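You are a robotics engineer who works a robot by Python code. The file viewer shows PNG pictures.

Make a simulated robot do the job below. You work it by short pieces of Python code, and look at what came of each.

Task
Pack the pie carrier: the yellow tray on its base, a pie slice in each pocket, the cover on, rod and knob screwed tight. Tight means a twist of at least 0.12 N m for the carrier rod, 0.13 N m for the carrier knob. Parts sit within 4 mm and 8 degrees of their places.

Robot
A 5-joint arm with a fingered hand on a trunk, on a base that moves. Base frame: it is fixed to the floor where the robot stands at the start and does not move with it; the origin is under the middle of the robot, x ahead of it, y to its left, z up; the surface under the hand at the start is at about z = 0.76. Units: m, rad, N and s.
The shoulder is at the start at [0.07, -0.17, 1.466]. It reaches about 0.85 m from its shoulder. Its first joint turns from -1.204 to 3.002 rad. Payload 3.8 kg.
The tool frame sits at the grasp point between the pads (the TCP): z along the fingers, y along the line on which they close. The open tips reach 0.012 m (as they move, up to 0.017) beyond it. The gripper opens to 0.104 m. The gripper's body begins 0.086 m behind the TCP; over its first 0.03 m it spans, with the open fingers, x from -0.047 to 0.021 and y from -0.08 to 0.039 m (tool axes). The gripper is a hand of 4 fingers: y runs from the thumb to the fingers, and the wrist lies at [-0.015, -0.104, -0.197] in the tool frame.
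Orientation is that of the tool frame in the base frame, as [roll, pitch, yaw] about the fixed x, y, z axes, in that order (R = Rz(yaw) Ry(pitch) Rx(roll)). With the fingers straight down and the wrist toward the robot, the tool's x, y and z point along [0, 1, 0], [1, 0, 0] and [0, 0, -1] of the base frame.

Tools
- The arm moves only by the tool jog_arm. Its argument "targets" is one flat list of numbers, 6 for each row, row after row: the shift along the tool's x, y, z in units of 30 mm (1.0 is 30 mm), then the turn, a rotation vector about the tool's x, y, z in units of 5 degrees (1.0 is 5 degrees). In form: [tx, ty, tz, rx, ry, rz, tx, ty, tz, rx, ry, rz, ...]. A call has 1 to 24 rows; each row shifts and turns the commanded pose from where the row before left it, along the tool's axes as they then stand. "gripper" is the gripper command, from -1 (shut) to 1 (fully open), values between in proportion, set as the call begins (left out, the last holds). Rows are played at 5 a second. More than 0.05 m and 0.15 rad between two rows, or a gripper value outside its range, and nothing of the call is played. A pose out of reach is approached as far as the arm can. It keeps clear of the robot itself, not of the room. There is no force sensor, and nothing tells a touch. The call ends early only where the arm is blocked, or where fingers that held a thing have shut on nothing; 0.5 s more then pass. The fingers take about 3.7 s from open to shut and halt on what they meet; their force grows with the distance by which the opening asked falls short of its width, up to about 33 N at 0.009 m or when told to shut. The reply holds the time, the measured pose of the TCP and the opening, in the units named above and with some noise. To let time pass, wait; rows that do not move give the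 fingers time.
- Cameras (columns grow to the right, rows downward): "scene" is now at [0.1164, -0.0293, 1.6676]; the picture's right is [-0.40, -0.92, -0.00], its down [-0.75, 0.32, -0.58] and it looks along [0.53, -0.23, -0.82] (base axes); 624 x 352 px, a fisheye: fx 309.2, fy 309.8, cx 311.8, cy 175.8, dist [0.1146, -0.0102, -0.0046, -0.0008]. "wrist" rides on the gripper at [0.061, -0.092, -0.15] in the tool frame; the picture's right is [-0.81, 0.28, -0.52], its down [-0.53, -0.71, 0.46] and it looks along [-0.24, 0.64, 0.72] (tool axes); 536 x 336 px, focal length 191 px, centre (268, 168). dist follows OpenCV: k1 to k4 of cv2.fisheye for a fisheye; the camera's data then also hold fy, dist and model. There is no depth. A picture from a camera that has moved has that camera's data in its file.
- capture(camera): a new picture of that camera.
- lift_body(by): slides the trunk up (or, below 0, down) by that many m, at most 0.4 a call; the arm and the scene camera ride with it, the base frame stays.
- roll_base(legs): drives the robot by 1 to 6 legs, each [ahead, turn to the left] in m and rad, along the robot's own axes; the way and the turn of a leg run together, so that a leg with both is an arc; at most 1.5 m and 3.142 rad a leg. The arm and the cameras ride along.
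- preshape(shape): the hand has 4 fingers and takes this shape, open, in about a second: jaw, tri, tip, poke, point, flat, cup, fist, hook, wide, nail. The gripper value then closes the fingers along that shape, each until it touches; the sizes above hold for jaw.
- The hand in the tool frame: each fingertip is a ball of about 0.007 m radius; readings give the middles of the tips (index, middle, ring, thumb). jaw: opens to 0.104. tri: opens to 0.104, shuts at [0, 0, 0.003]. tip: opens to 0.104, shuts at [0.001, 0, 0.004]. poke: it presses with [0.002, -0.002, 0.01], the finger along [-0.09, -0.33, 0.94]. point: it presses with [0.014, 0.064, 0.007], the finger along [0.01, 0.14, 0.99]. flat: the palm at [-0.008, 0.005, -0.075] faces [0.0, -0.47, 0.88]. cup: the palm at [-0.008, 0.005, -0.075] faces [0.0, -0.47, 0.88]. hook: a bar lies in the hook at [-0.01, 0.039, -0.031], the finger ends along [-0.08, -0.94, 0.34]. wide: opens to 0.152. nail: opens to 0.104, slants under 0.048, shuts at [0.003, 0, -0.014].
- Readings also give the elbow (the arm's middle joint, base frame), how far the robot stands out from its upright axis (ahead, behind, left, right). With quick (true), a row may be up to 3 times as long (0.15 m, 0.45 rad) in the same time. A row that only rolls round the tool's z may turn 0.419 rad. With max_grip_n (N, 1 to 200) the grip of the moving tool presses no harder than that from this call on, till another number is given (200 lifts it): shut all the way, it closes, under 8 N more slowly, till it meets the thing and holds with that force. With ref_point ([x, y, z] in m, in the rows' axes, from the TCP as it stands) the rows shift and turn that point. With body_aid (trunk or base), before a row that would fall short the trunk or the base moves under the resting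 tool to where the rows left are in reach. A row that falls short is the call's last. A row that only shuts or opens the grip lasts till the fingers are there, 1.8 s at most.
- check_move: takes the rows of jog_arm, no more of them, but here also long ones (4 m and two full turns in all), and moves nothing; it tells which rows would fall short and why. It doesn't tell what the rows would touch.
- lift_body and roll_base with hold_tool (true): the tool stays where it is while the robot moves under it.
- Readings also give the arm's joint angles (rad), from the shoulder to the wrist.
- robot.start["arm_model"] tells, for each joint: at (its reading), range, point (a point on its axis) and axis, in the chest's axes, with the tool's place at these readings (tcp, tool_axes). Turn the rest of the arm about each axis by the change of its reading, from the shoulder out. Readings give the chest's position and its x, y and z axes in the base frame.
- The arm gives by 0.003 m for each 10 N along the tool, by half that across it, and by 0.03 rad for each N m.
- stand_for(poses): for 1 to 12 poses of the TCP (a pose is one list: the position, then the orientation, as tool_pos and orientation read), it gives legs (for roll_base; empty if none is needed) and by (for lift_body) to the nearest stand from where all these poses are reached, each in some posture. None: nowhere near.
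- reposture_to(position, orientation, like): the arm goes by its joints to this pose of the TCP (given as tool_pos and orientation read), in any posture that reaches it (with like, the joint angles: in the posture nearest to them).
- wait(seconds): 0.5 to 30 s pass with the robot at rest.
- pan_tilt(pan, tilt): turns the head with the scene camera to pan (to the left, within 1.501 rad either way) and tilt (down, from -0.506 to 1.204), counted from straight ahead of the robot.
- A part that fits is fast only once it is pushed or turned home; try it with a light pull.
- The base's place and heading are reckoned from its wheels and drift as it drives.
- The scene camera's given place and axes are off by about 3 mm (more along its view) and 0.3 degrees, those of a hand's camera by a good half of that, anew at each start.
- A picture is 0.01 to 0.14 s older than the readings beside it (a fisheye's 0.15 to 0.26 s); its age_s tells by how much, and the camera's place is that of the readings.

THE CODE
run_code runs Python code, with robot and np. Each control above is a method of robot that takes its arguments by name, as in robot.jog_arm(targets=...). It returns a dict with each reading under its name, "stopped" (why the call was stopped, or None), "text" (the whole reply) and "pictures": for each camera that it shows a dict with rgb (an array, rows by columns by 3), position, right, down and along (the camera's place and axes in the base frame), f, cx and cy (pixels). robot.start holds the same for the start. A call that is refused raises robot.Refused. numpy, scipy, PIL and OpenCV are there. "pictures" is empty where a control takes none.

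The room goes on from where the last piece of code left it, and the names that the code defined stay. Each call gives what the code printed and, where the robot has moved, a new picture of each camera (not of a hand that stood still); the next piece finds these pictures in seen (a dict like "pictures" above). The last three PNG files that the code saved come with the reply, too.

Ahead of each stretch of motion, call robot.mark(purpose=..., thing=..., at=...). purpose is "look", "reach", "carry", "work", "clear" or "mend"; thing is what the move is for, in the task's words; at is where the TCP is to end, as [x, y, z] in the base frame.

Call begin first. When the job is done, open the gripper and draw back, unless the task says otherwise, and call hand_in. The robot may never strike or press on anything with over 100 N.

Request:
begin()

```text
The code runs in /workdir/runs/start0.
time_s: 0.0
tool_pos: [0.2871, -0.4735, 0.9587]
orientation: [3.141, 0.0, 1.571]
width: 0.1036
shape: jaw
fingertips: [[0.0064, 0.0581, 0.0032], [-0.0109, 0.0582, 0.0036], [-0.0279, 0.0593, 0.0005], [0.0004, -0.0589, 0.0018]]
joint angles: [-0.925, 1.279, 0.0, 1.698, 0.0, -0.127, 1.279]
elbow: [0.0111, -0.4951, 1.3841]
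trunk travel left (down, up): [-0.918, 0.022]
robot x, y, heading: [-0.0004, -0.0014, 0.001]
stands out: [0.364, 0.272, 0.309, 0.568]
chest position: [0.001, -0.001, 1.4654]
chest axes: [[1.0, 0.0, 0.0], [0.0, 1.0, 0.0003], [0.0, -0.0003, 1.0]]
head pan, tilt: [-0.408, 0.956]
at 0 s; pictures: scene, wrist
```

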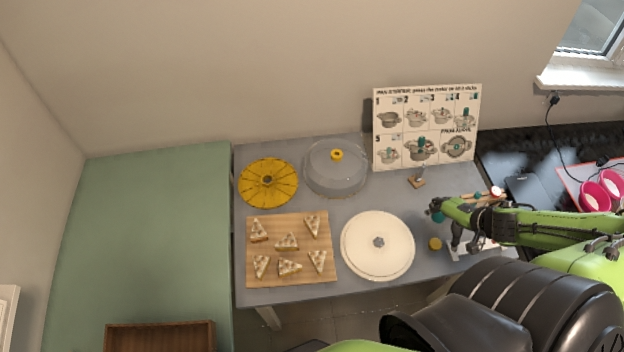

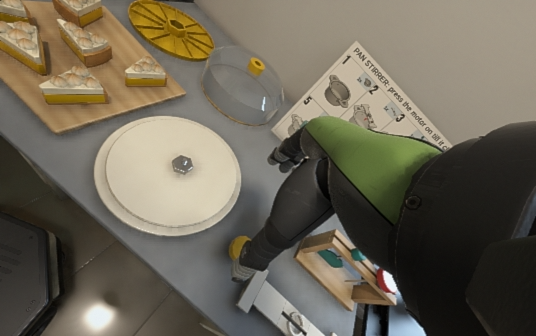

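```python
from PIL import Image
import cv2, json
s=robot.start
print(s.keys())
for k,v in s.items():
    if k not in('pictures','text'): print(k,v)
for c,p in s['pictures'].items():
    print(c,{k:v for k,v in p.items() if k!='rgb'})
p=s['pictures']['scene']['rgb']
Image.fromarray(p[70:310,220:540]).resize((1600,1200),Image.BICUBIC).save('a.png')
p=s['pictures']['wrist']['rgb']
Image.fromarray(p).resize((1608,1008),Image.BICUBIC).save('b.png')
print([m for m in dir(robot) if not m.startswith('_')])
```

```text
dict_keys(['stopped', 'text', 'time_s', 'tool_pos', 'orientation', 'width', 'shape', 'fingertips', 'joint angles', 'elbow', 'trunk travel left (down, up)', 'robot x, y, heading', 'stands out', 'chest position', 'chest axes', 'head pan, tilt', 'pictures', 'arm_model'])
stopped None
time_s 0.0
tool_pos [0.2871, -0.4735, 0.9587]
orientation [3.141, 0.0, 1.571]
width 0.1036
shape jaw
fingertips [[0.0064, 0.0581, 0.0032], [-0.0109, 0.0582, 0.0036], [-0.0279, 0.0593, 0.0005], [0.0004, -0.0589, 0.0018]]
joint angles [-0.925, 1.279, 0.0, 1.698, 0.0, -0.127, 1.279]
elbow [0.0111, -0.4951, 1.3841]
trunk travel left (down, up) [-0.918, 0.022]
robot x, y, heading [-0.0004, -0.0014, 0.001]
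stands out [0.364, 0.272, 0.309, 0.568]
chest position [0.001, -0.001, 1.4654]
chest axes [[1.0, 0.0, 0.0], [0.0, 1.0, 0.0003], [0.0, -0.0003, 1.0]]
head pan, tilt [-0.408, 0.956]
arm_model {'at': [-0.92502, 1.28002, 0.0, 1.69768, 0.0, -0.12689, 1.28002], 'range': [[-1.15192, 2.96706], [-0.40143, 2.56563], [0.0, 0.0], [0.03491, 2.51327], [0.0, 0.0], [-2.00713, 2.00713], [-3.00197, 3.00197]], 'point': [[0.07, -0.1, 0.0001], [0.07, -0.1691, 0.0001], [0.0467, -0.2667, -0.0174], [0.0101, -0.4945, -0.082], [0.0624, -0.5116, -0.16], [0.1831, -0.4883, -0.3085], [0.2161, -0.4883, -0.3524]], 'axis': [[0.0, -1.0, 0.0003], [-0.6018, 0.0002, 0.7987], [0.0, 0.0, 0.0], [0.7651, -0.2865, 0.5766], [0.0, 0.0, 0.0], [0.7651, -0.2865, 0.5766], [0.6018, -0.0003, -0.7987]], 'slides': [False, False, False, False, False, False, False], 'tcp': [0.2875, -0.4734, -0.5058], 'tool_axes': [[0.0, 1.0, -0.0004], [1.0, 0.0, -0.0001], [-0.0001, -0.0004, -1.0]]}
scene {'position': array([ 0.1164, -0.0293,  1.6676]), 'right': array([-3.972e-01, -9.177e-01, -3.000e-04]), 'down': array([-0.7499,  0.3248, -0.5763]), 'along': array([ 0.529 , -0.2287, -0.8172]), 'f': 309.2, 'cx': 311.8, 'cy': 175.8, 'fy': 309.8, 'dist': array([ 0.1146, -0.0102, -0.0046, -0.0008]), 'model': 'fisheye', 'age_s': 0.217}
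wrist {'position': array([ 0.1946, -0.4124,  1.109 ]), 'right': array([ 0.2756, -0.8113,  0.5157]), 'down': array([-0.714 , -0.5319, -0.4552]), 'along': array([ 0.6436, -0.2428, -0.7259]), 'f': 190.6, 'cx': 268.0, 'cy': 168.0, 'age_s': 0.053}
['Refused', 'start']
at 0 s; pictures: a.png, b.png
```

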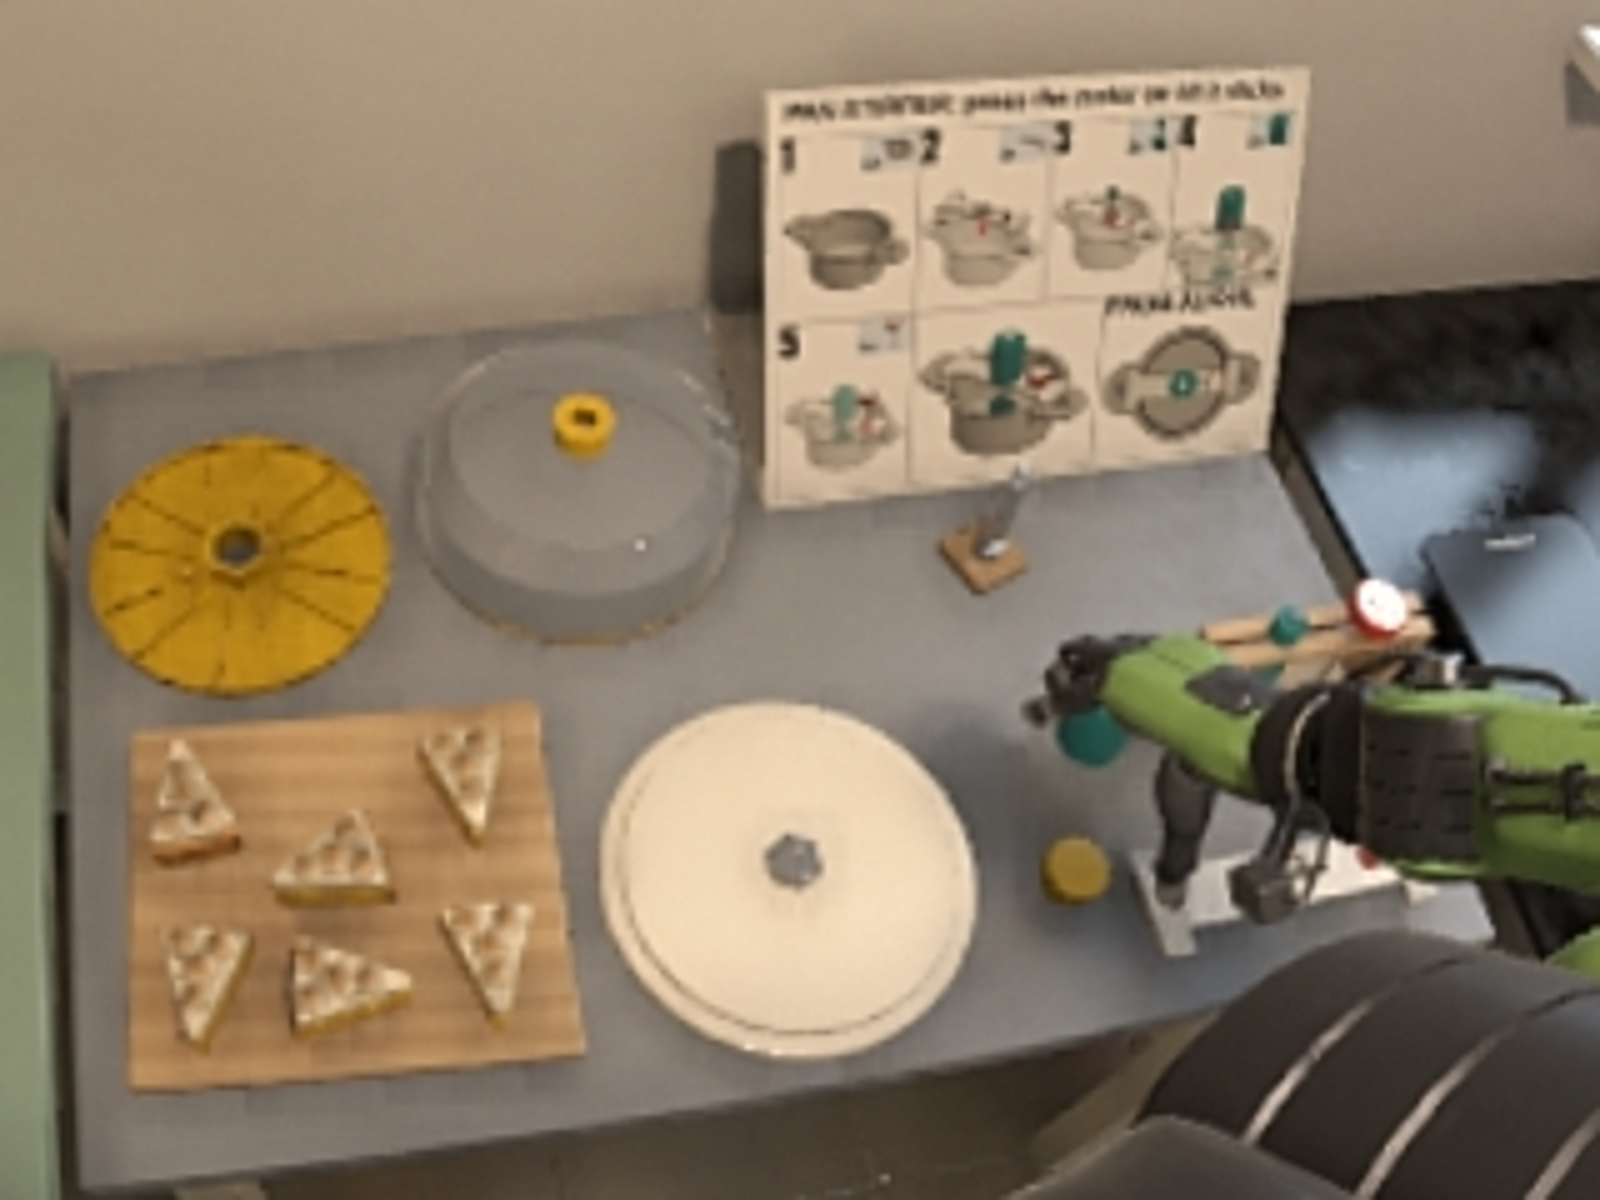

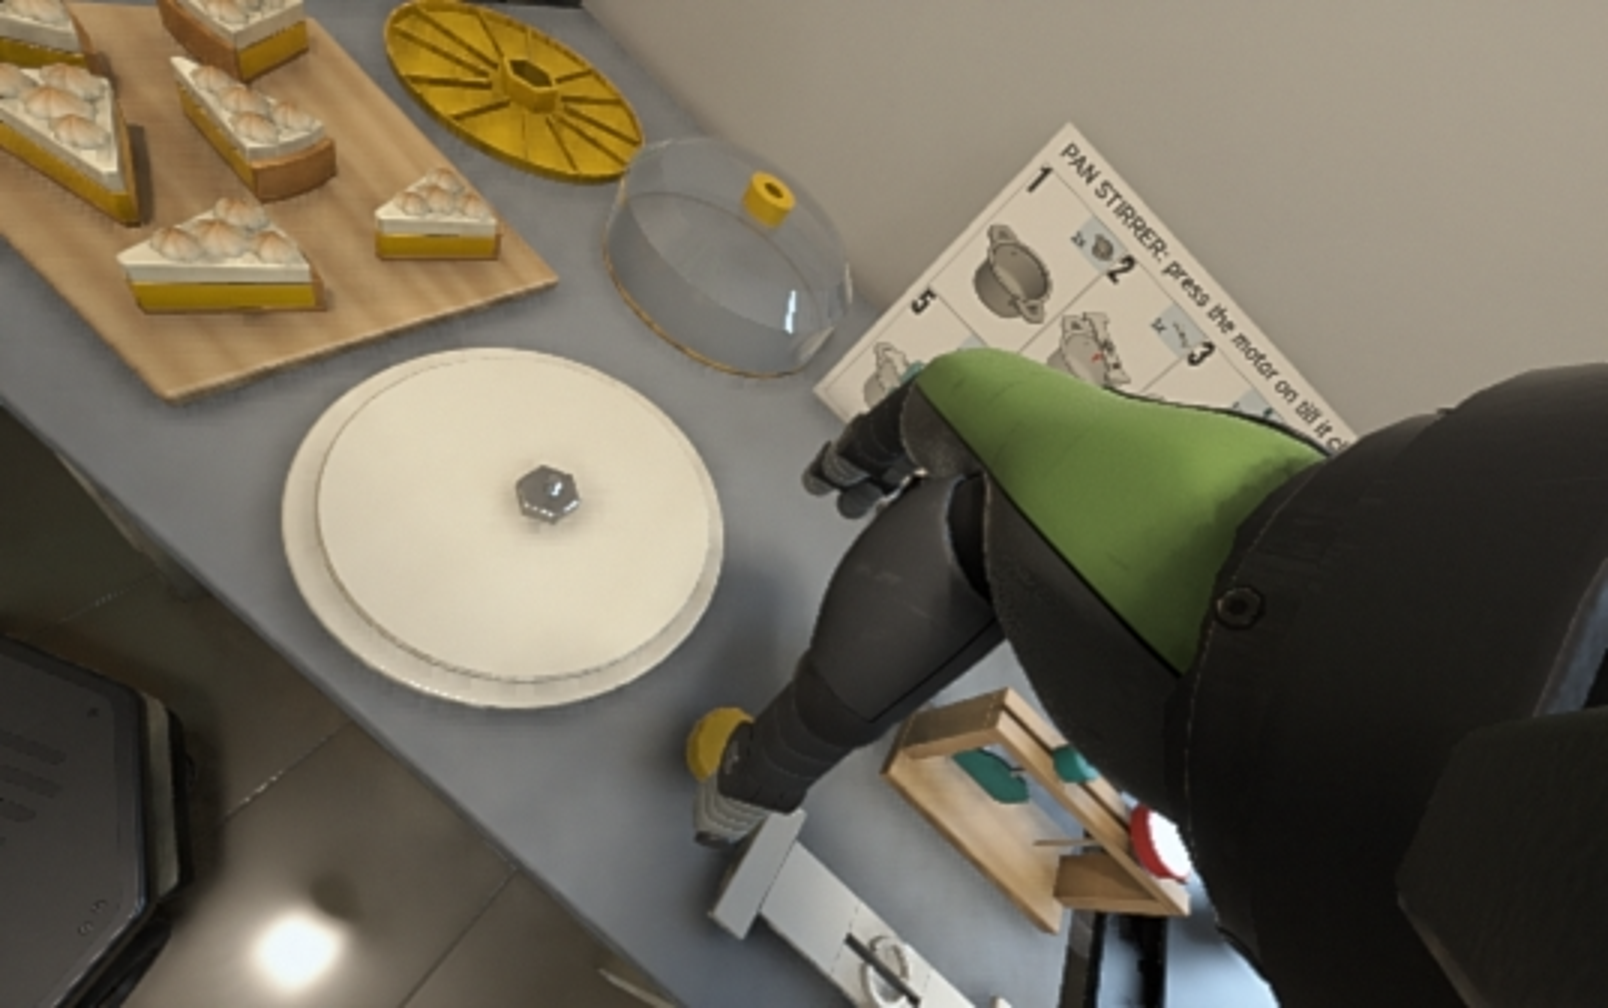

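```python
print(robot.start['text'])
for t in ([1,0,0,0,0,0],[5,0,0,0,0,0],[0,3,0,0,0,0],[0,0,3,0,0,0],[0,0,0,0,0,3],[0,0,0,0,0,-3],[0,0,0,0,0,-9],[0,0,0,0,0,-18],[0,0,0,0,0,9],[0,0,0,3,0,0],[0,0,0,0,3,0]):
    try:
        r=robot.check_move(targets=t); print(t, {k:v for k,v in r.items() if k not in ('pictures',)})
    except Exception as e: print(t,'ERR',e)
```

```text
om here; it does with the tool turned by [0.192, -0.192, 0.0] rad about the base axes; with body_aid the robot looks for a place from which the rows are in reach)", 'fingertips at the last pose, as now bent (base frame)': [[0.345, -0.318, 0.957], [0.346, -0.335, 0.956], [0.346, -0.352, 0.96], [0.228, -0.324, 0.958]]}
[0, 3, 0, 0, 0, 0] {'stopped': None, 'text': "would fall short: row 1 (row 1: the arm can't take that pose from this posture; short by 0.088 m and 0.0 rad; no clear posture reaches the last pose from here; it does with the tool turned by [-0.524, 0.0, 0.0] rad about the base axes; with body_aid the robot looks for a place from which the rows are in reach)\nfingertips at the last pose, as now bent (base frame): [[0.435, -0.468, 0.957], [0.436, -0.485, 0.956], [0.436, -0.502, 0.96], [0.318, -0.474, 0.958]]", 'would fall short': "row 1 (row 1: the arm can't take that pose from this posture; short by 0.088 m and 0.0 rad; no clear posture reaches the last pose from here; it does with the tool turned by [-0.524, 0.0, 0.0] rad about the base axes; with body_aid the robot looks for a place from which the rows are in reach)", 'fingertips at the last pose, as now bent (base frame)': [[0.435, -0.468, 0.957], [0.436, -0.485, 0.956], [0.436, -0.502, 0.96], [0.318, -0.474, 0.958]]}
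[0, 0, 3, 0, 0, 0] {'stopped': None, 'text': "would fall short: row 1 (row 1: the arm can't take that pose from this posture; short by 0.089 m and 0.0 rad; no clear posture reaches the last pose from here; with body_aid the robot looks for a place from which the rows are in reach)\nfingertips at the last pose, as now bent (base frame): [[0.345, -0.468, 0.867], [0.346, -0.485, 0.866], [0.346, -0.502, 0.87], [0.228, -0.474, 0.868]]", 'would fall short': "row 1 (row 1: the arm can't take that pose from this posture; short by 0.089 m and 0.0 rad; no clear posture reaches the last pose from here; with body_aid the robot looks for a place from which the rows are in reach)", 'fingertips at the last pose, as now bent (base frame)': [[0.345, -0.468, 0.867], [0.346, -0.485, 0.866], [0.346, -0.502, 0.87], [0.228, -0.474, 0.868]]}
[0, 0, 0, 0, 0, 3] {'stopped': None, 'text': 'every row is in reach\nfingertips at the last pose, as now bent (base frame): [[0.345, -0.483, 0.957], [0.342, -0.5, 0.956], [0.337, -0.516, 0.96], [0.23, -0.458, 0.958]]', 'every row is in reach': '', 'fingertips at the last pose, as now bent (base frame)': [[0.345, -0.483, 0.957], [0.342, -0.5, 0.956], [0.337, -0.516, 0.96], [0.23, -0.458, 0.958]]}
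[0, 0, 0, 0, 0, -3] {'stopped': None, 'text': "would fall short: row 1 (row 1: the arm can't take that pose from this posture; short by 0.001 m and 0.209 rad; no clear posture reaches the last pose from here; with body_aid the robot looks for a place from which the rows are in reach)\nfingertips at the last pose, as now bent (base frame): [[0.342, -0.453, 0.957], [0.347, -0.469, 0.956], [0.352, -0.485, 0.96], [0.23, -0.489, 0.958]]", 'would fall short': "row 1 (row 1: the arm can't take that pose from this posture; short by 0.001 m and 0.209 rad; no clear posture reaches the last pose from here; with body_aid the robot looks for a place from which the rows are in reach)", 'fingertips at the last pose, as now bent (base frame)': [[0.342, -0.453, 0.957], [0.347, -0.469, 0.956], [0.352, -0.485, 0.96], [0.23, -0.489, 0.958]]}
[0, 0, 0, 0, 0, -9] {'stopped': None, 'text': "would fall short: row 1 (row 1: the arm can't take that pose from this posture; short by 0.001 m and 0.733 rad; no clear posture reaches the last pose from here; with body_aid the robot looks for a place from which the rows are in reach)\nfingertips at the last pose, as now bent (base frame): [[0.324, -0.428, 0.957], [0.337, -0.44, 0.956], [0.349, -0.452, 0.96], [0.246, -0.515, 0.958]]", 'would fall short': "row 1 (row 1: the arm can't take that pose from this posture; short by 0.001 m and 0.733 rad; no clear posture reaches the last pose from here; with body_aid the robot looks for a place from which the rows are in reach)", 'fingertips at the last pose, as now bent (base frame)': [[0.324, -0.428, 0.957], [0.337, -0.44, 0.956], [0.349, -0.452, 0.96], [0.246, -0.515, 0.958]]}
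[0, 0, 0, 0, 0, -18] {'stopped': None, 'text': "would fall short: row 1 (row 1: the arm can't take that pose from this posture; short by 0.003 m and 1.449 rad; no clear posture reaches the last pose from here; with body_aid the robot looks for a place from which the rows are in reach)\nfingertips at the last pose, as now bent (base frame): [[0.281, -0.416, 0.957], [0.298, -0.415, 0.956], [0.315, -0.415, 0.96], [0.287, -0.533, 0.958]]", 'would fall short': "row 1 (row 1: the arm can't take that pose from this posture; short by 0.003 m and 1.449 rad; no clear posture reaches the last pose from here; with body_aid the robot looks for a place from which the rows are in reach)", 'fingertips at the last pose, as now bent (base frame)': [[0.281, -0.416, 0.957], [0.298, -0.415, 0.956], [0.315, -0.415, 0.96], [0.287, -0.533, 0.958]]}
[0, 0, 0, 0, 0, 9] {'stopped': None, 'text': "would fall short: row 1 (row 1: the arm can't take that pose from this posture; short by 0.002 m and 0.209 rad; no clear posture reaches the last pose from here; it does with the tool turned by [-0.192, 0.192, 0.0] rad about the base axes; with body_aid the robot looks for a place from which the rows are in reach)\nfingertips at the last pose, as now bent (base frame): [[0.333, -0.51, 0.957], [0.321, -0.523, 0.956], [0.309, -0.535, 0.96], [0.246, -0.432, 0.958]]", 'would fall short': "row 1 (row 1: the arm can't take that pose from this posture; short by 0.002 m and 0.209 rad; no clear posture reaches the last pose from here; it does with the tool turned by [-0.192, 0.192, 0.0] rad about the base axes; with body_aid the robot looks for a place from which the rows are in reach)", 'fingertips at the last pose, as now bent (base frame)': [[0.333, -0.51, 0.957], [0.321, -0.523, 0.956], [0.309, -0.535, 0.96],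 [0.246, -0.432, 0.958]]}
[0, 0, 0, 3, 0, 0] {'stopped': None, 'text': "would fall short: row 1 (row 1: the arm can't take that pose from this posture; short by 0.001 m and 0.262 rad; no clear posture reaches the last pose from here; it does with the tool turned by [0.0, -0.262, 0.0] rad about the base axes; with body_aid the robot looks for a place from which the rows are in reach)\nfingertips at the last pose, as now bent (base frame): [[0.343, -0.468, 0.942], [0.343, -0.485, 0.94], [0.344, -0.502, 0.944], [0.23, -0.474, 0.973]]", 'would fall short': "row 1 (row 1: the arm can't take that pose from this posture; short by 0.001 m and 0.262 rad; no clear posture reaches the last pose from here; it does with the tool turned by [0.0, -0.262, 0.0] rad about the base axes; with body_aid the robot looks for a place from which the rows are in reach)", 'fingertips at the last pose, as now bent (base frame)': [[0.343, -0.468, 0.942], [0.343, -0.485, 0.94], [0.344, -0.502, 0.944], [0.23, -0.474, 0.973]]}
[0, 0, 0, 0, 3, 0] {'stopped': None, 'text': "would fall short: row 1 (row 1: the arm can't take that pose from this posture; short by 0.002 m and 0.209 rad; no clear posture reaches the last pose from here; it does with the tool turned by [-0.262, 0.0, 0.0] rad about the base axes; with body_aid the robot looks for a place from which the rows are in reach)\nfingertips at the last pose, as now bent (base frame): [[0.345, -0.467, 0.958], [0.346, -0.483, 0.953], [0.346, -0.501, 0.952], [0.228, -0.473, 0.958]]", 'would fall short': "row 1 (row 1: the arm can't take that pose from this posture; short by 0.002 m and 0.209 rad; no clear posture reaches the last pose from here; it does with the tool turned by [-0.262, 0.0, 0.0] rad about the base axes; with body_aid the robot looks for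 a place from which the rows are in reach)", 'fingertips at the last pose, as now bent (base frame)': [[0.345, -0.467, 0.958], [0.346, -0.483, 0.953], [0.346, -0.501, 0.952], [0.228, -0.473, 0.958]]}
at 0 s; pictures: scene, wrist
```

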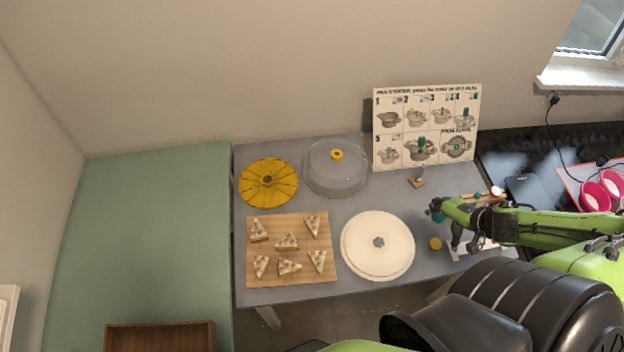

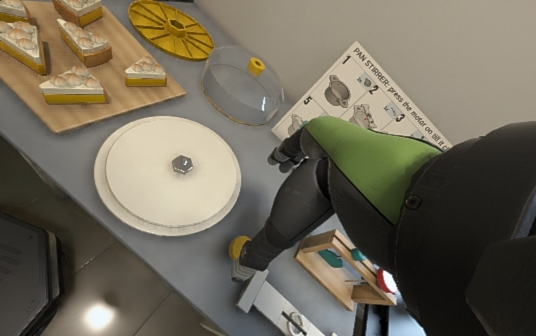

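```python
from scipy.spatial.transform import Rotation as Rot
from scipy.optimize import least_squares
np.set_printoptions(precision=4,suppress=True,linewidth=160)
AM=robot.start['arm_model']
JI=[0,1,3,5,6]
Q0=np.array(AM['at'])[JI]; PT=np.array(AM['point'])[JI]; AX=np.array(AM['axis'])[JI]; AX/=np.linalg.norm(AX,axis=1)[:,None]
RNG=np.array(AM['range'])[JI]
TCP0=np.array(AM['tcp']); RT0=Rot.from_matrix(np.array(AM['tool_axes']).T).as_matrix()
def rodr(a,t):
    x,y,z=a;c,s=np.cos(t),np.sin(t);C=1-c
    return np.array([[c+x*x*C,x*y*C-z*s,x*z*C+y*s],[y*x*C+z*s,c+y*y*C,y*z*C-x*s],[z*x*C-y*s,z*y*C+x*s,c+z*z*C]])
def Rz(t): return rodr([0,0,1],t)
def Rx(t): return rodr([1,0,0],t)
def Ry(t): return rodr([0,1,0],t)
def fk(q,full=False):
    R=np.eye(3);t=np.zeros(3);ps=[];axs=[]
    for i in range(5):
        ps.append(R@PT[i]+t);axs.append(R@AX[i])
        Ri=rodr(AX[i],q[i]-Q0[i]); t=t+R@(PT[i]-Ri@PT[i]); R=R@Ri
    if full: return R@TCP0+t,R@RT0,np.array(ps),np.array(axs)
    return R@TCP0+t,R@RT0
def proj(c,P):
    P=np.asarray(P,float);d=P-c['position']
    x=d@c['right'];y=d@c['down'];z=d@c['along']
    if c.get('model')=='fisheye':
        r=np.hypot(x,y)+1e-12;th=np.arctan2(r,z);k=c['dist']
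        td=th*(1+k[0]*th**2+k[1]*th**4+k[2]*th**6+k[3]*th**8)
        return np.stack([c['f']*td*x/r+c['cx'],c['fy']*td*y/r+c['cy']],-1)
    return np.stack([c['f']*x/z+c['cx'],c['f']*y/z+c['cy']],-1)
def ray(c,u,v):
    if c.get('model')=='fisheye':
        a=(u-c['cx'])/c['f'];b=(v-c['cy'])/c['fy'];td=np.hypot(a,b)+1e-12;k=c['dist'];th=td
        for _ in range(20): th=td/(1+k[0]*th**2+k[1]*th**4+k[2]*th**6+k[3]*th**8)
        d=np.array([np.sin(th)*a/td,np.sin(th)*b/td,np.cos(th)])
    else: d=np.array([(u-c['cx'])/c['f'],(v-c['cy'])/c['f'],1.])
    d=d[0]*c['right']+d[1]*c['down']+d[2]*c['along'];return d/np.linalg.norm(d)
def onz(c,u,v,z):
    d=ray(c,u,v);return c['position']+d*(z-c['position'][2])/d[2]
def tri(obs):
    A=np.zeros((3,3));b=np.zeros(3)
    for c,u,v in obs:
        d=ray(c,u,v);M=np.eye(3)-np.outer(d,d);A+=M;b+=M@c['position']
    P=np.linalg.solve(A,b);return P,[np.round(proj(c,P)-[u,v],2) for c,u,v in obs]
def cap(name,n=6):
    ims=[];cs=[]
    for i in range(n):
        r=robot.capture(camera=name);c=r['pictures'][name];ims.append(c['rgb'].astype(np.float32));cs.append(c)
    c=dict(c);c['rgb']=np.mean(ims,0)
    for k in('position','right','down','along'): c[k]=np.mean([x[k] for x in cs],0)
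    c['r']={k:v for k,v in r.items() if k not in('pictures','text')}
    return c
def crop(c,u0,v0,u1,v1,s,fn=None,marks=(),lines=(),grid=0,gamma=1):
    im=c['rgb'].astype(np.float32)
    W,H=int((u1-u0)*s),int((v1-v0)*s)
    mx,my=np.meshgrid(u0+np.arange(W)/s,v0+np.arange(H)/s)
    o=cv2.remap(im,mx.astype(np.float32),my.astype(np.float32),cv2.INTER_CUBIC)
    o=(255*(np.clip(o,0,255)/255)**gamma).astype(np.uint8).copy()
    if grid:
        for u in range(int(np.ceil(u0/grid))*grid,int(u1),grid):
            x=int((u-u0)*s);cv2.line(o,(x,0),(x,8),(0,255,255),1);cv2.putText(o,str(u),(x+2,20),0,0.4,(0,255,255),1)
        for v in range(int(np.ceil(v0/grid))*grid,int(v1),grid):
            y=int((v-v0)*s);cv2.line(o,(0,y),(8,y),(0,255,255),1);cv2.putText(o,str(v),(10,y+4),0,0.4,(0,255,255),1)
    for P in marks:
        u,v=proj(c,P);cv2.drawMarker(o,(int(round((u-u0)*s)),int(round((v-v0)*s))),(255,0,0),cv2.MARKER_CROSS,9,1)
    cols=[(255,0,0),(0,0,255),(0,200,0),(255,0,255),(0,220,220)]
    for i,L in enumerate(lines):
        uv=(proj(c,L)-[u0,v0])*s
        cv2.polylines(o,[np.round(uv*16).astype(np.int32)],False,cols[i%5],1,cv2.LINE_AA,4)
    if fn: Image.fromarray(o).save(fn)
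    return o
def topview(c,x0,x1,y0,y1,z,res,fn=None,lines=(),grid=0.05,gamma=1):
    # up = +x, left = +y
    xs=np.arange(x1,x0,-res);ys=np.arange(y1,y0,-res)
    Y,X=np.meshgrid(ys,xs);uv=proj(c,np.stack([X,Y,np.full_like(X,z)],-1)).astype(np.float32)
    o=cv2.remap(c['rgb'].astype(np.float32),uv[...,0],uv[...,1],cv2.INTER_CUBIC)
    o=(255*(np.clip(o,0,255)/255)**gamma).astype(np.uint8).copy()
    if grid:
        for x in np.arange(np.ceil(x0/grid)*grid,x1,grid):
            r=int(round((x1-x)/res));cv2.putText(o,'%.2f'%x,(2,r+4),0,0.4,(0,255,255),1)
            for y in np.arange(np.ceil(y0/grid)*grid,y1,grid):
                cc=int(round((y1-y)/res));cv2.drawMarker(o,(cc,r),(0,255,255),cv2.MARKER_CROSS,5,1)
        for y in np.arange(np.ceil(y0/grid)*grid,y1,grid):
            cv2.putText(o,'%.2f'%y,(int((y1-y)/res)-18,12),0,0.4,(0,255,255),1)
    cols=[(255,0,0),(0,0,255),(0,200,0),(255,0,255),(0,220,220)]
    for i,L in enumerate(lines):
        L=np.asarray(L);uv=np.stack([(y1-L[:,1])/res,(x1-L[:,0])/res],-1)
        cv2.polylines(o,[np.round(uv*16).astype(np.int32)],False,cols[i%5],1,cv2.LINE_AA,4)
    if fn: Image.fromarray(o).save(fn)
    return o
def circ(x,y,z,r,n=72,a0=0):
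    t=a0+np.linspace(0,2*np.pi,n+1);return np.stack([x+r*np.cos(t),y+r*np.sin(t),np.full(n+1,z)],-1)
S0=cap('scene',10);W0=cap('wrist',10)
print(S0['r'],S0['position'],W0['position'])
topview(S0,0.0,0.85,-0.75,0.3,0.76,0.0007,'a.png')
crop(S0,395,150,455,200,20,'b.png',grid=10)
crop(W0,120,0,300,130,8,'c.png',grid=10)
```

```text
{'stopped': None, 'taken': ''} [ 0.1164 -0.0293  1.6676] [ 0.1946 -0.4124  1.109 ]
at 0 s; pictures: a.png, b.png, c.png
```

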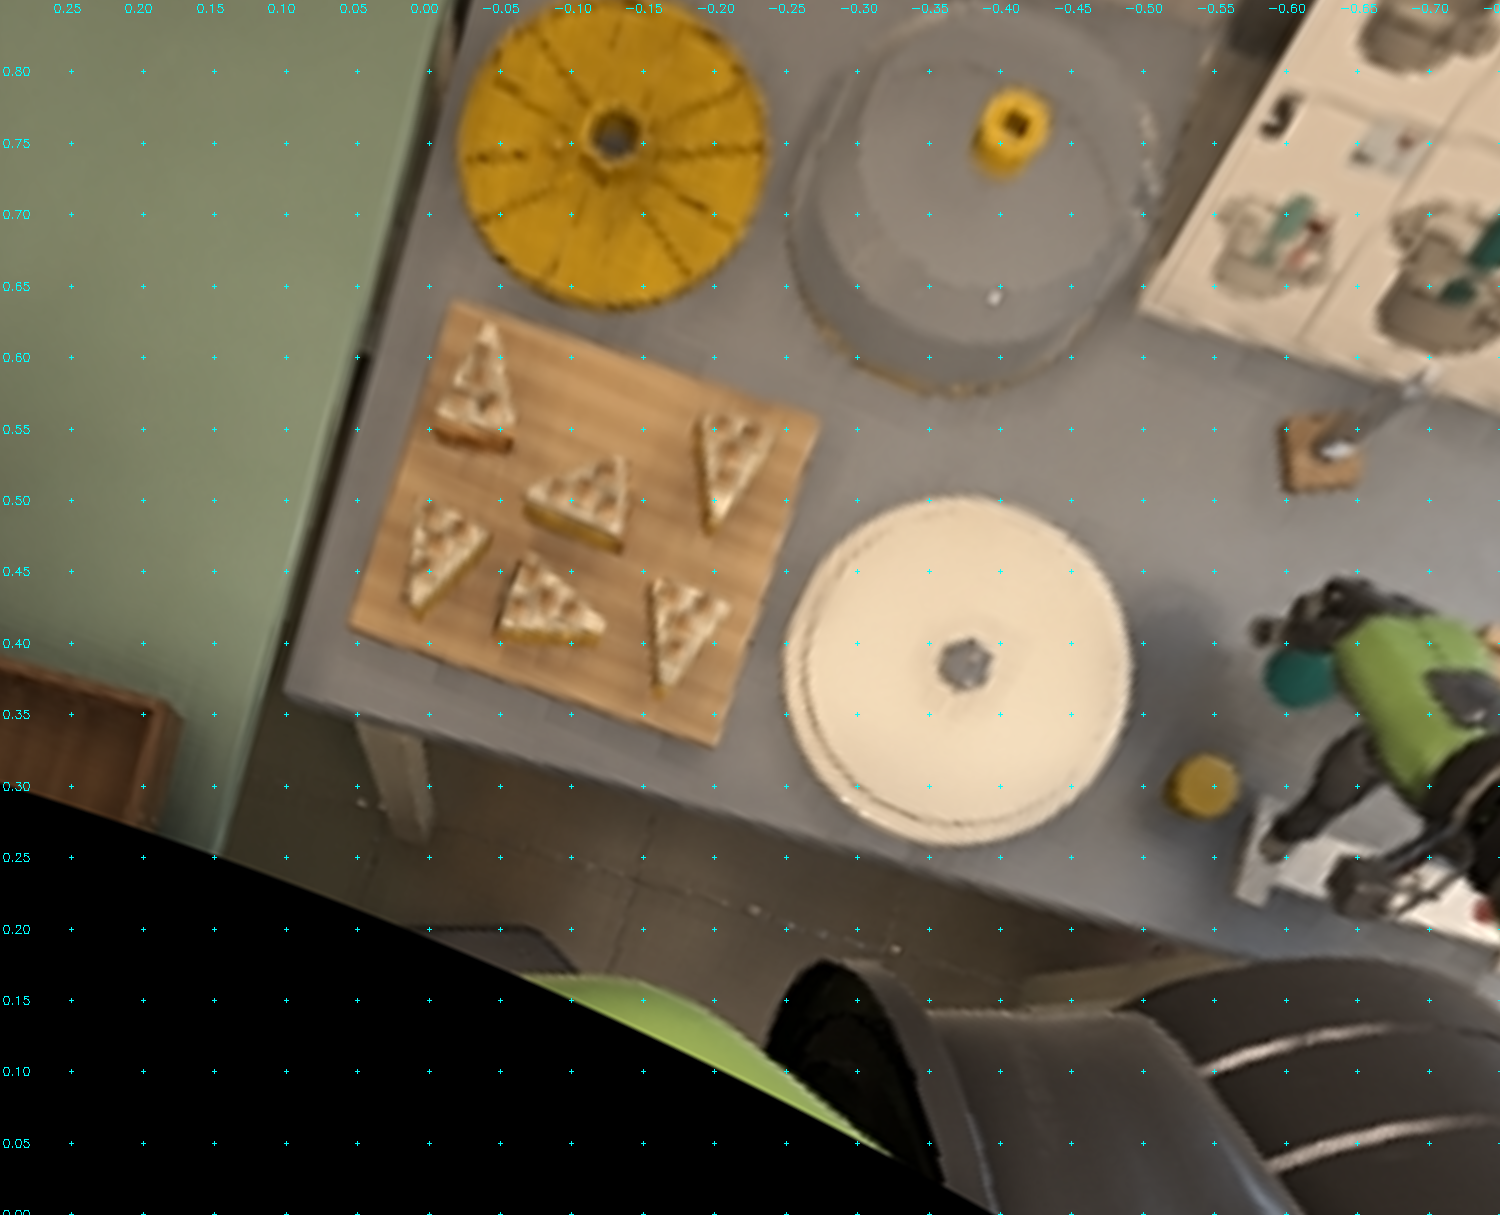

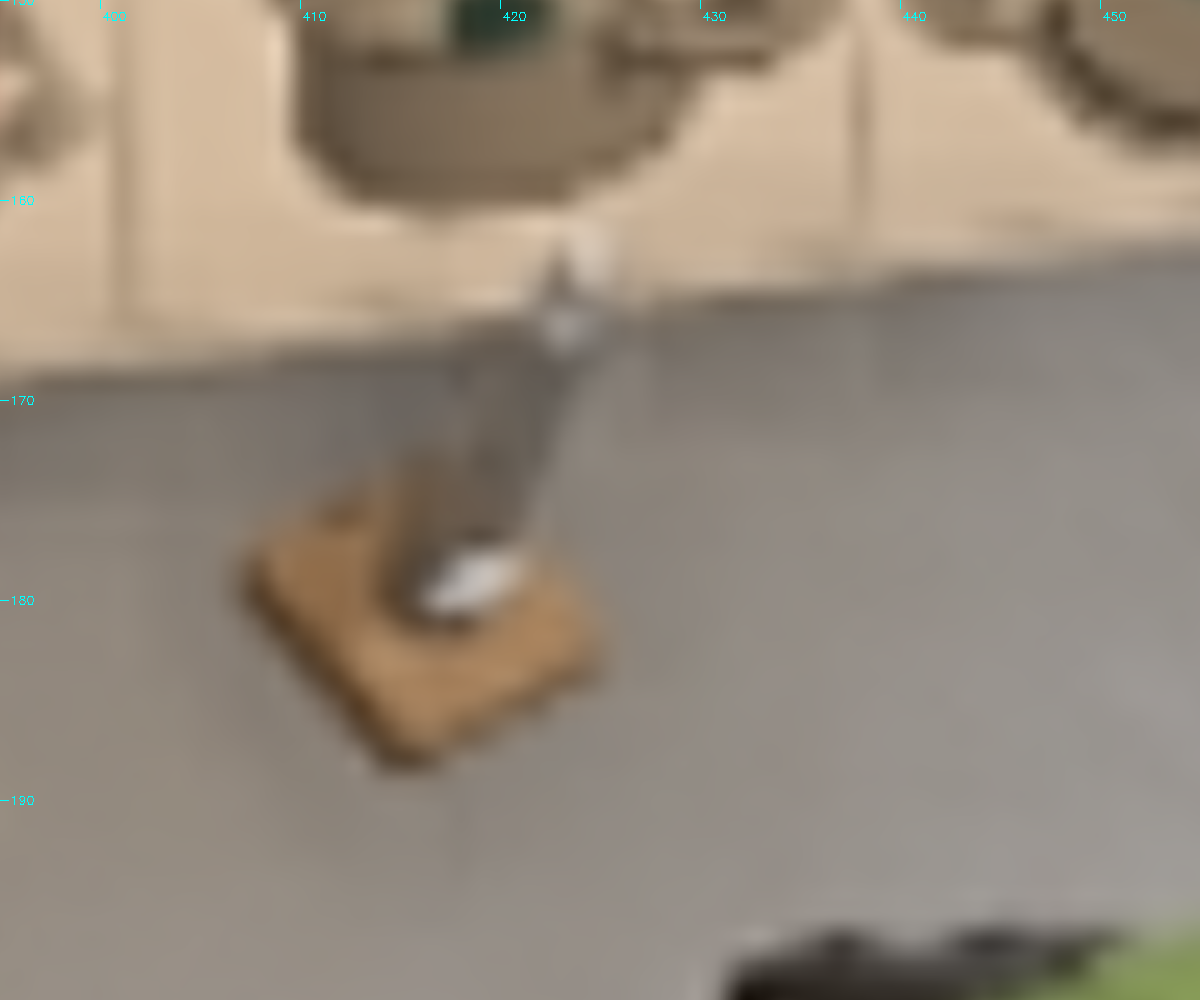

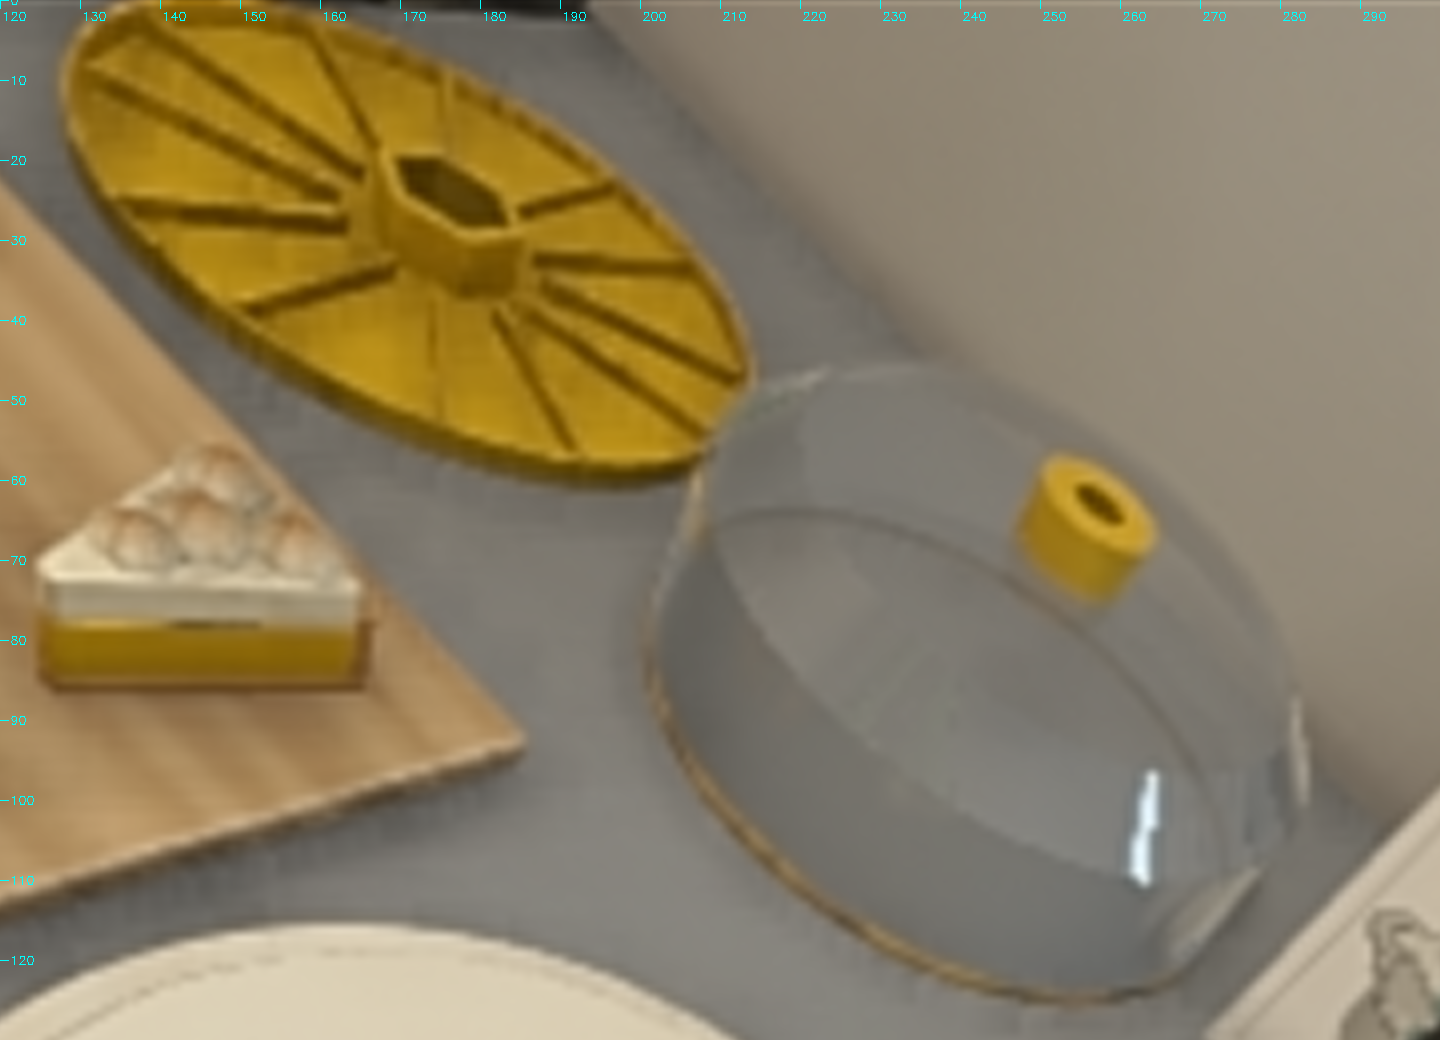

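```python
crop(S0,230,130,380,220,10,'a.png',grid=10)
crop(S0,235,200,455,300,7,'b.png',grid=10)
crop(W0,0,0,270,280,5,'c.png',grid=10)
```

```text
at 0 s; pictures: a.png, b.png, c.png
```

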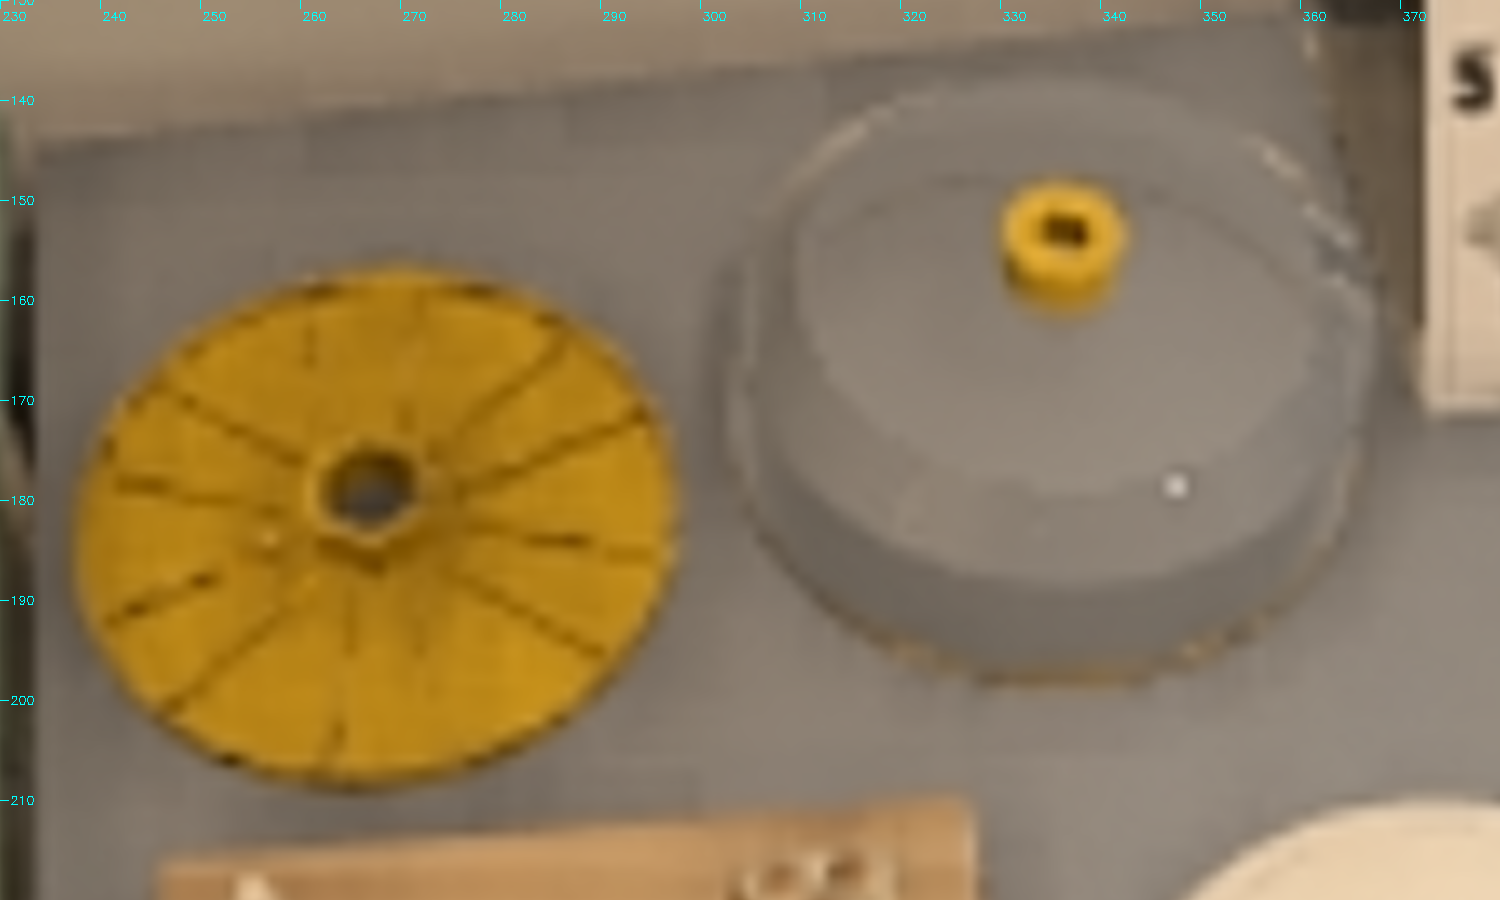

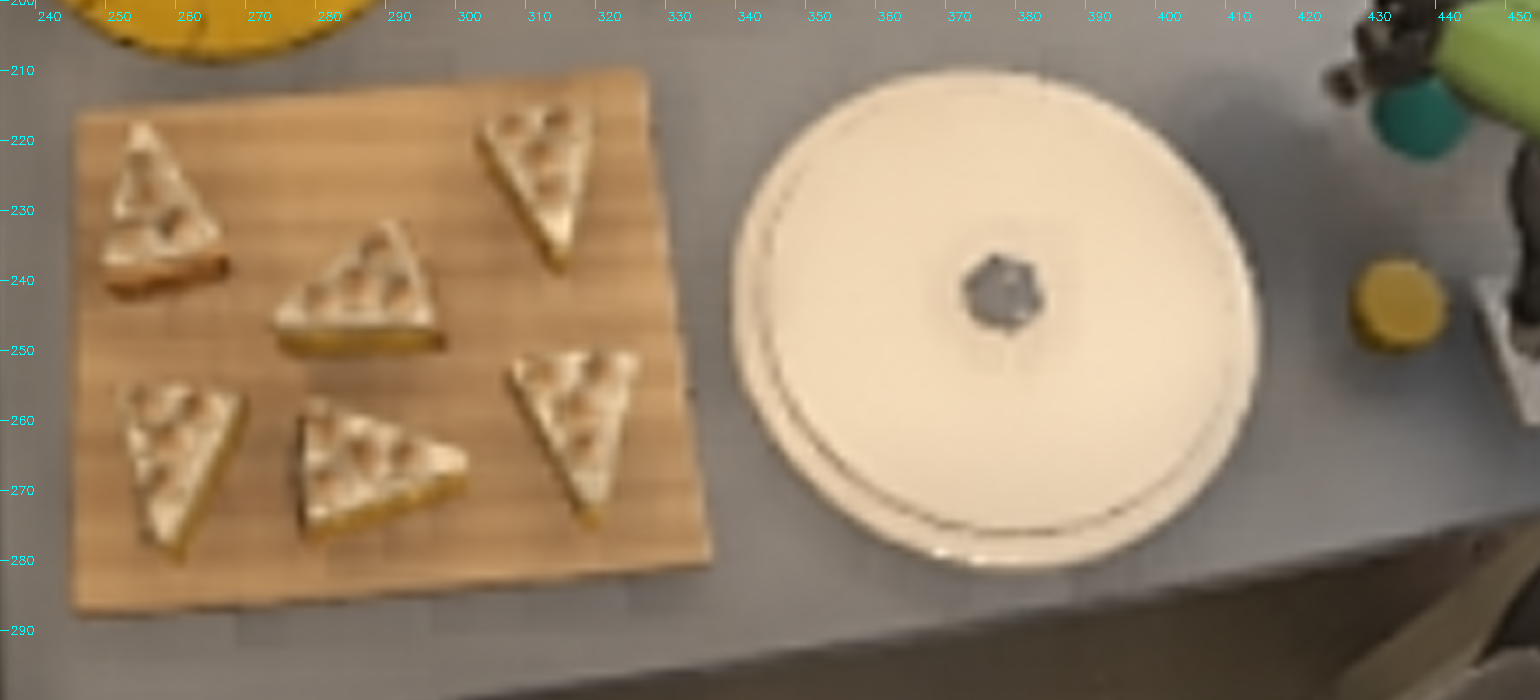

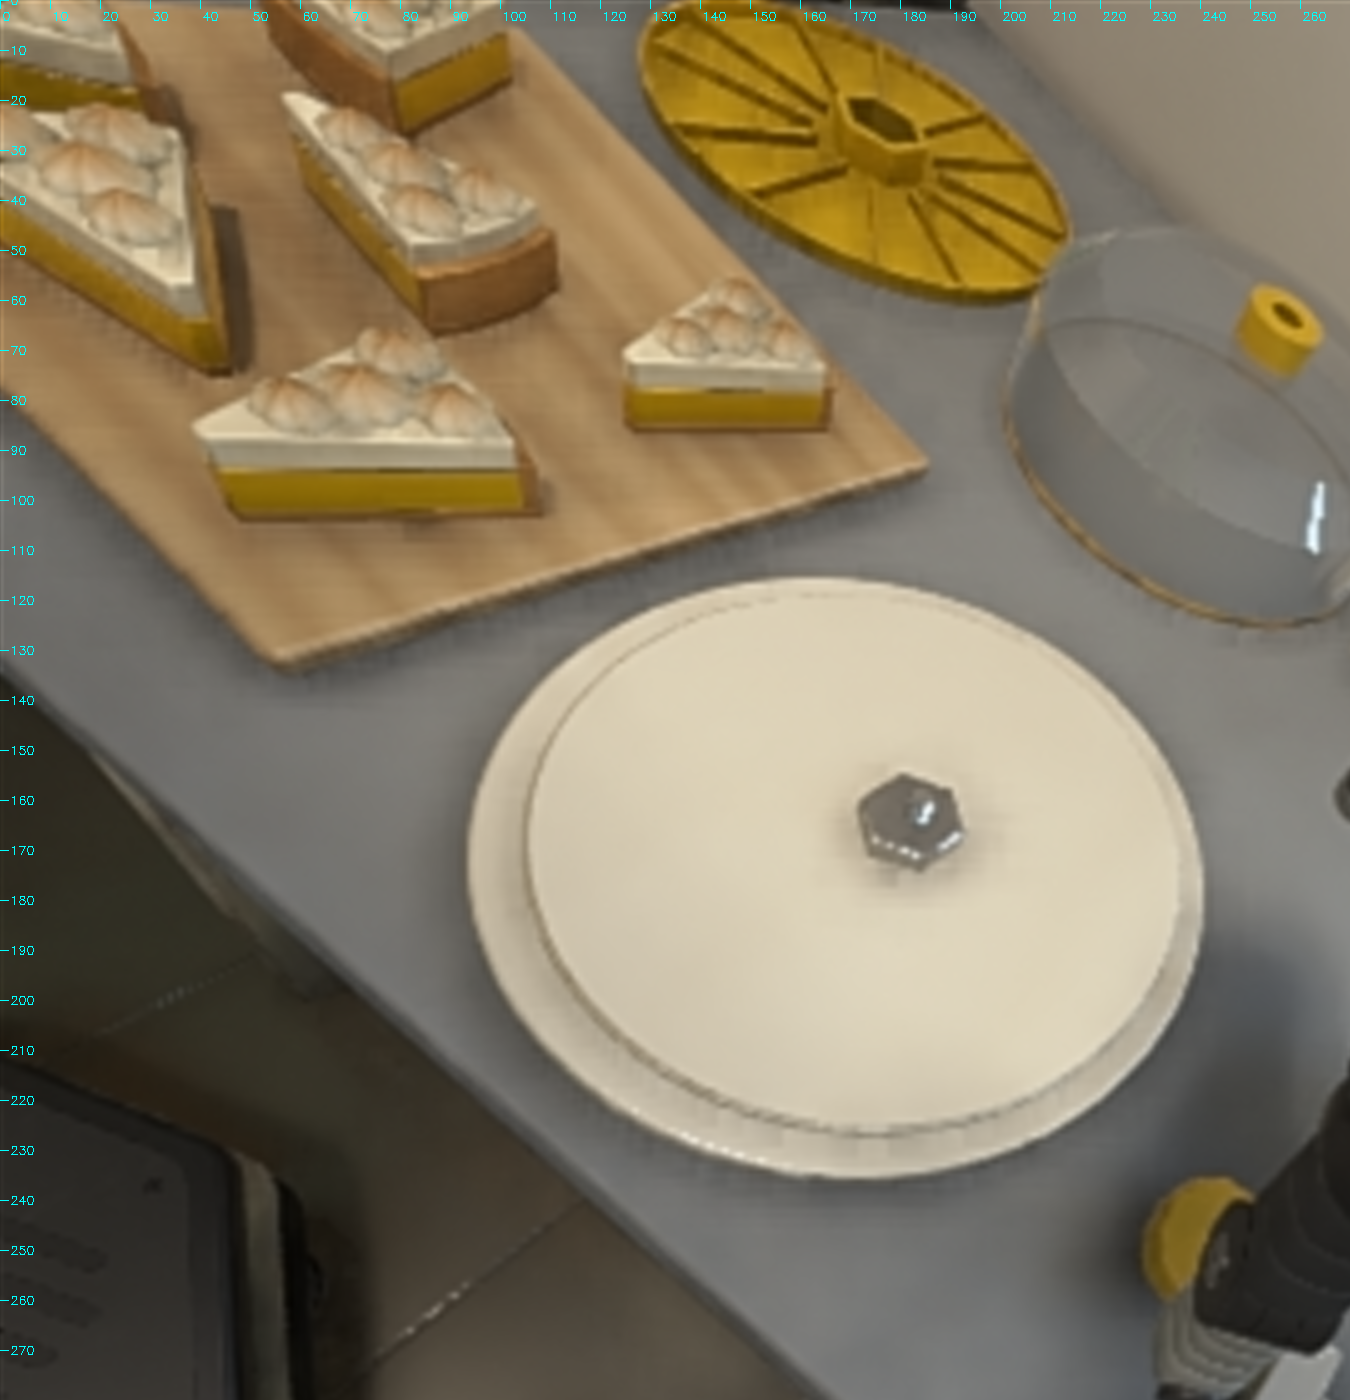

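```python
for n,a,b in [('board FR',(327,210),(185.5,92.5)),('board NR',(336.5,280),(56.5,132)),('hub top',(266.7,178.8),(176.3,23.8)),('cover top',(336.4,153),(257.5,62.8)),('boss',(378.5,241.5),(182.5,163.5))]:
    print(n,tri([(S0,*a),(W0,*b)]))
crop(W0,165,148,200,182,30,'a.png',grid=5)
topview(W0,0.25,0.9,-0.55,0.1,0.765,0.0006,'b.png')
print(onz(S0,417,178.5,0.775),onz(S0,423.5,163,0.87),onz(S0,423.5,163,0.88),onz(S0,435,243,0.78))
for u,v in [(233,145),(360,131),(236,307),(455,272)]: print(onz(S0,u,v,0.76))
```

```text
board FR (array([ 0.5507, -0.2717,  0.7699]), [array([-0.01,  0.02]), array([0.04, 0.01])])
board NR (array([ 0.327 , -0.1992,  0.768 ]), [array([-0.04, -0.18]), array([-0.38,  0.23])])
hub top (array([ 0.7402, -0.1271,  0.7824]), [array([-0.01,  0.04]), array([0.06, 0.01])])
cover top (array([ 0.688 , -0.3663,  0.8663]), [array([-0., -0.]), array([0.01, 0.02])])
boss (array([ 0.3778, -0.3667,  0.7858]), [array([-0.  , -0.03]), array([-0.03,  0.03])])
[ 0.5327 -0.6221  0.775 ] [ 0.532  -0.6169  0.87  ] [ 0.5268 -0.6095  0.88  ] [ 0.2967 -0.5329  0.78  ]
[ 0.9628 -0.0577  0.76  ]
[ 0.8295 -0.5501  0.76  ]
[0.3666 0.101  0.76  ]
[ 0.1891 -0.5481  0.76  ]
at 0 s; pictures: a.png, b.png
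```

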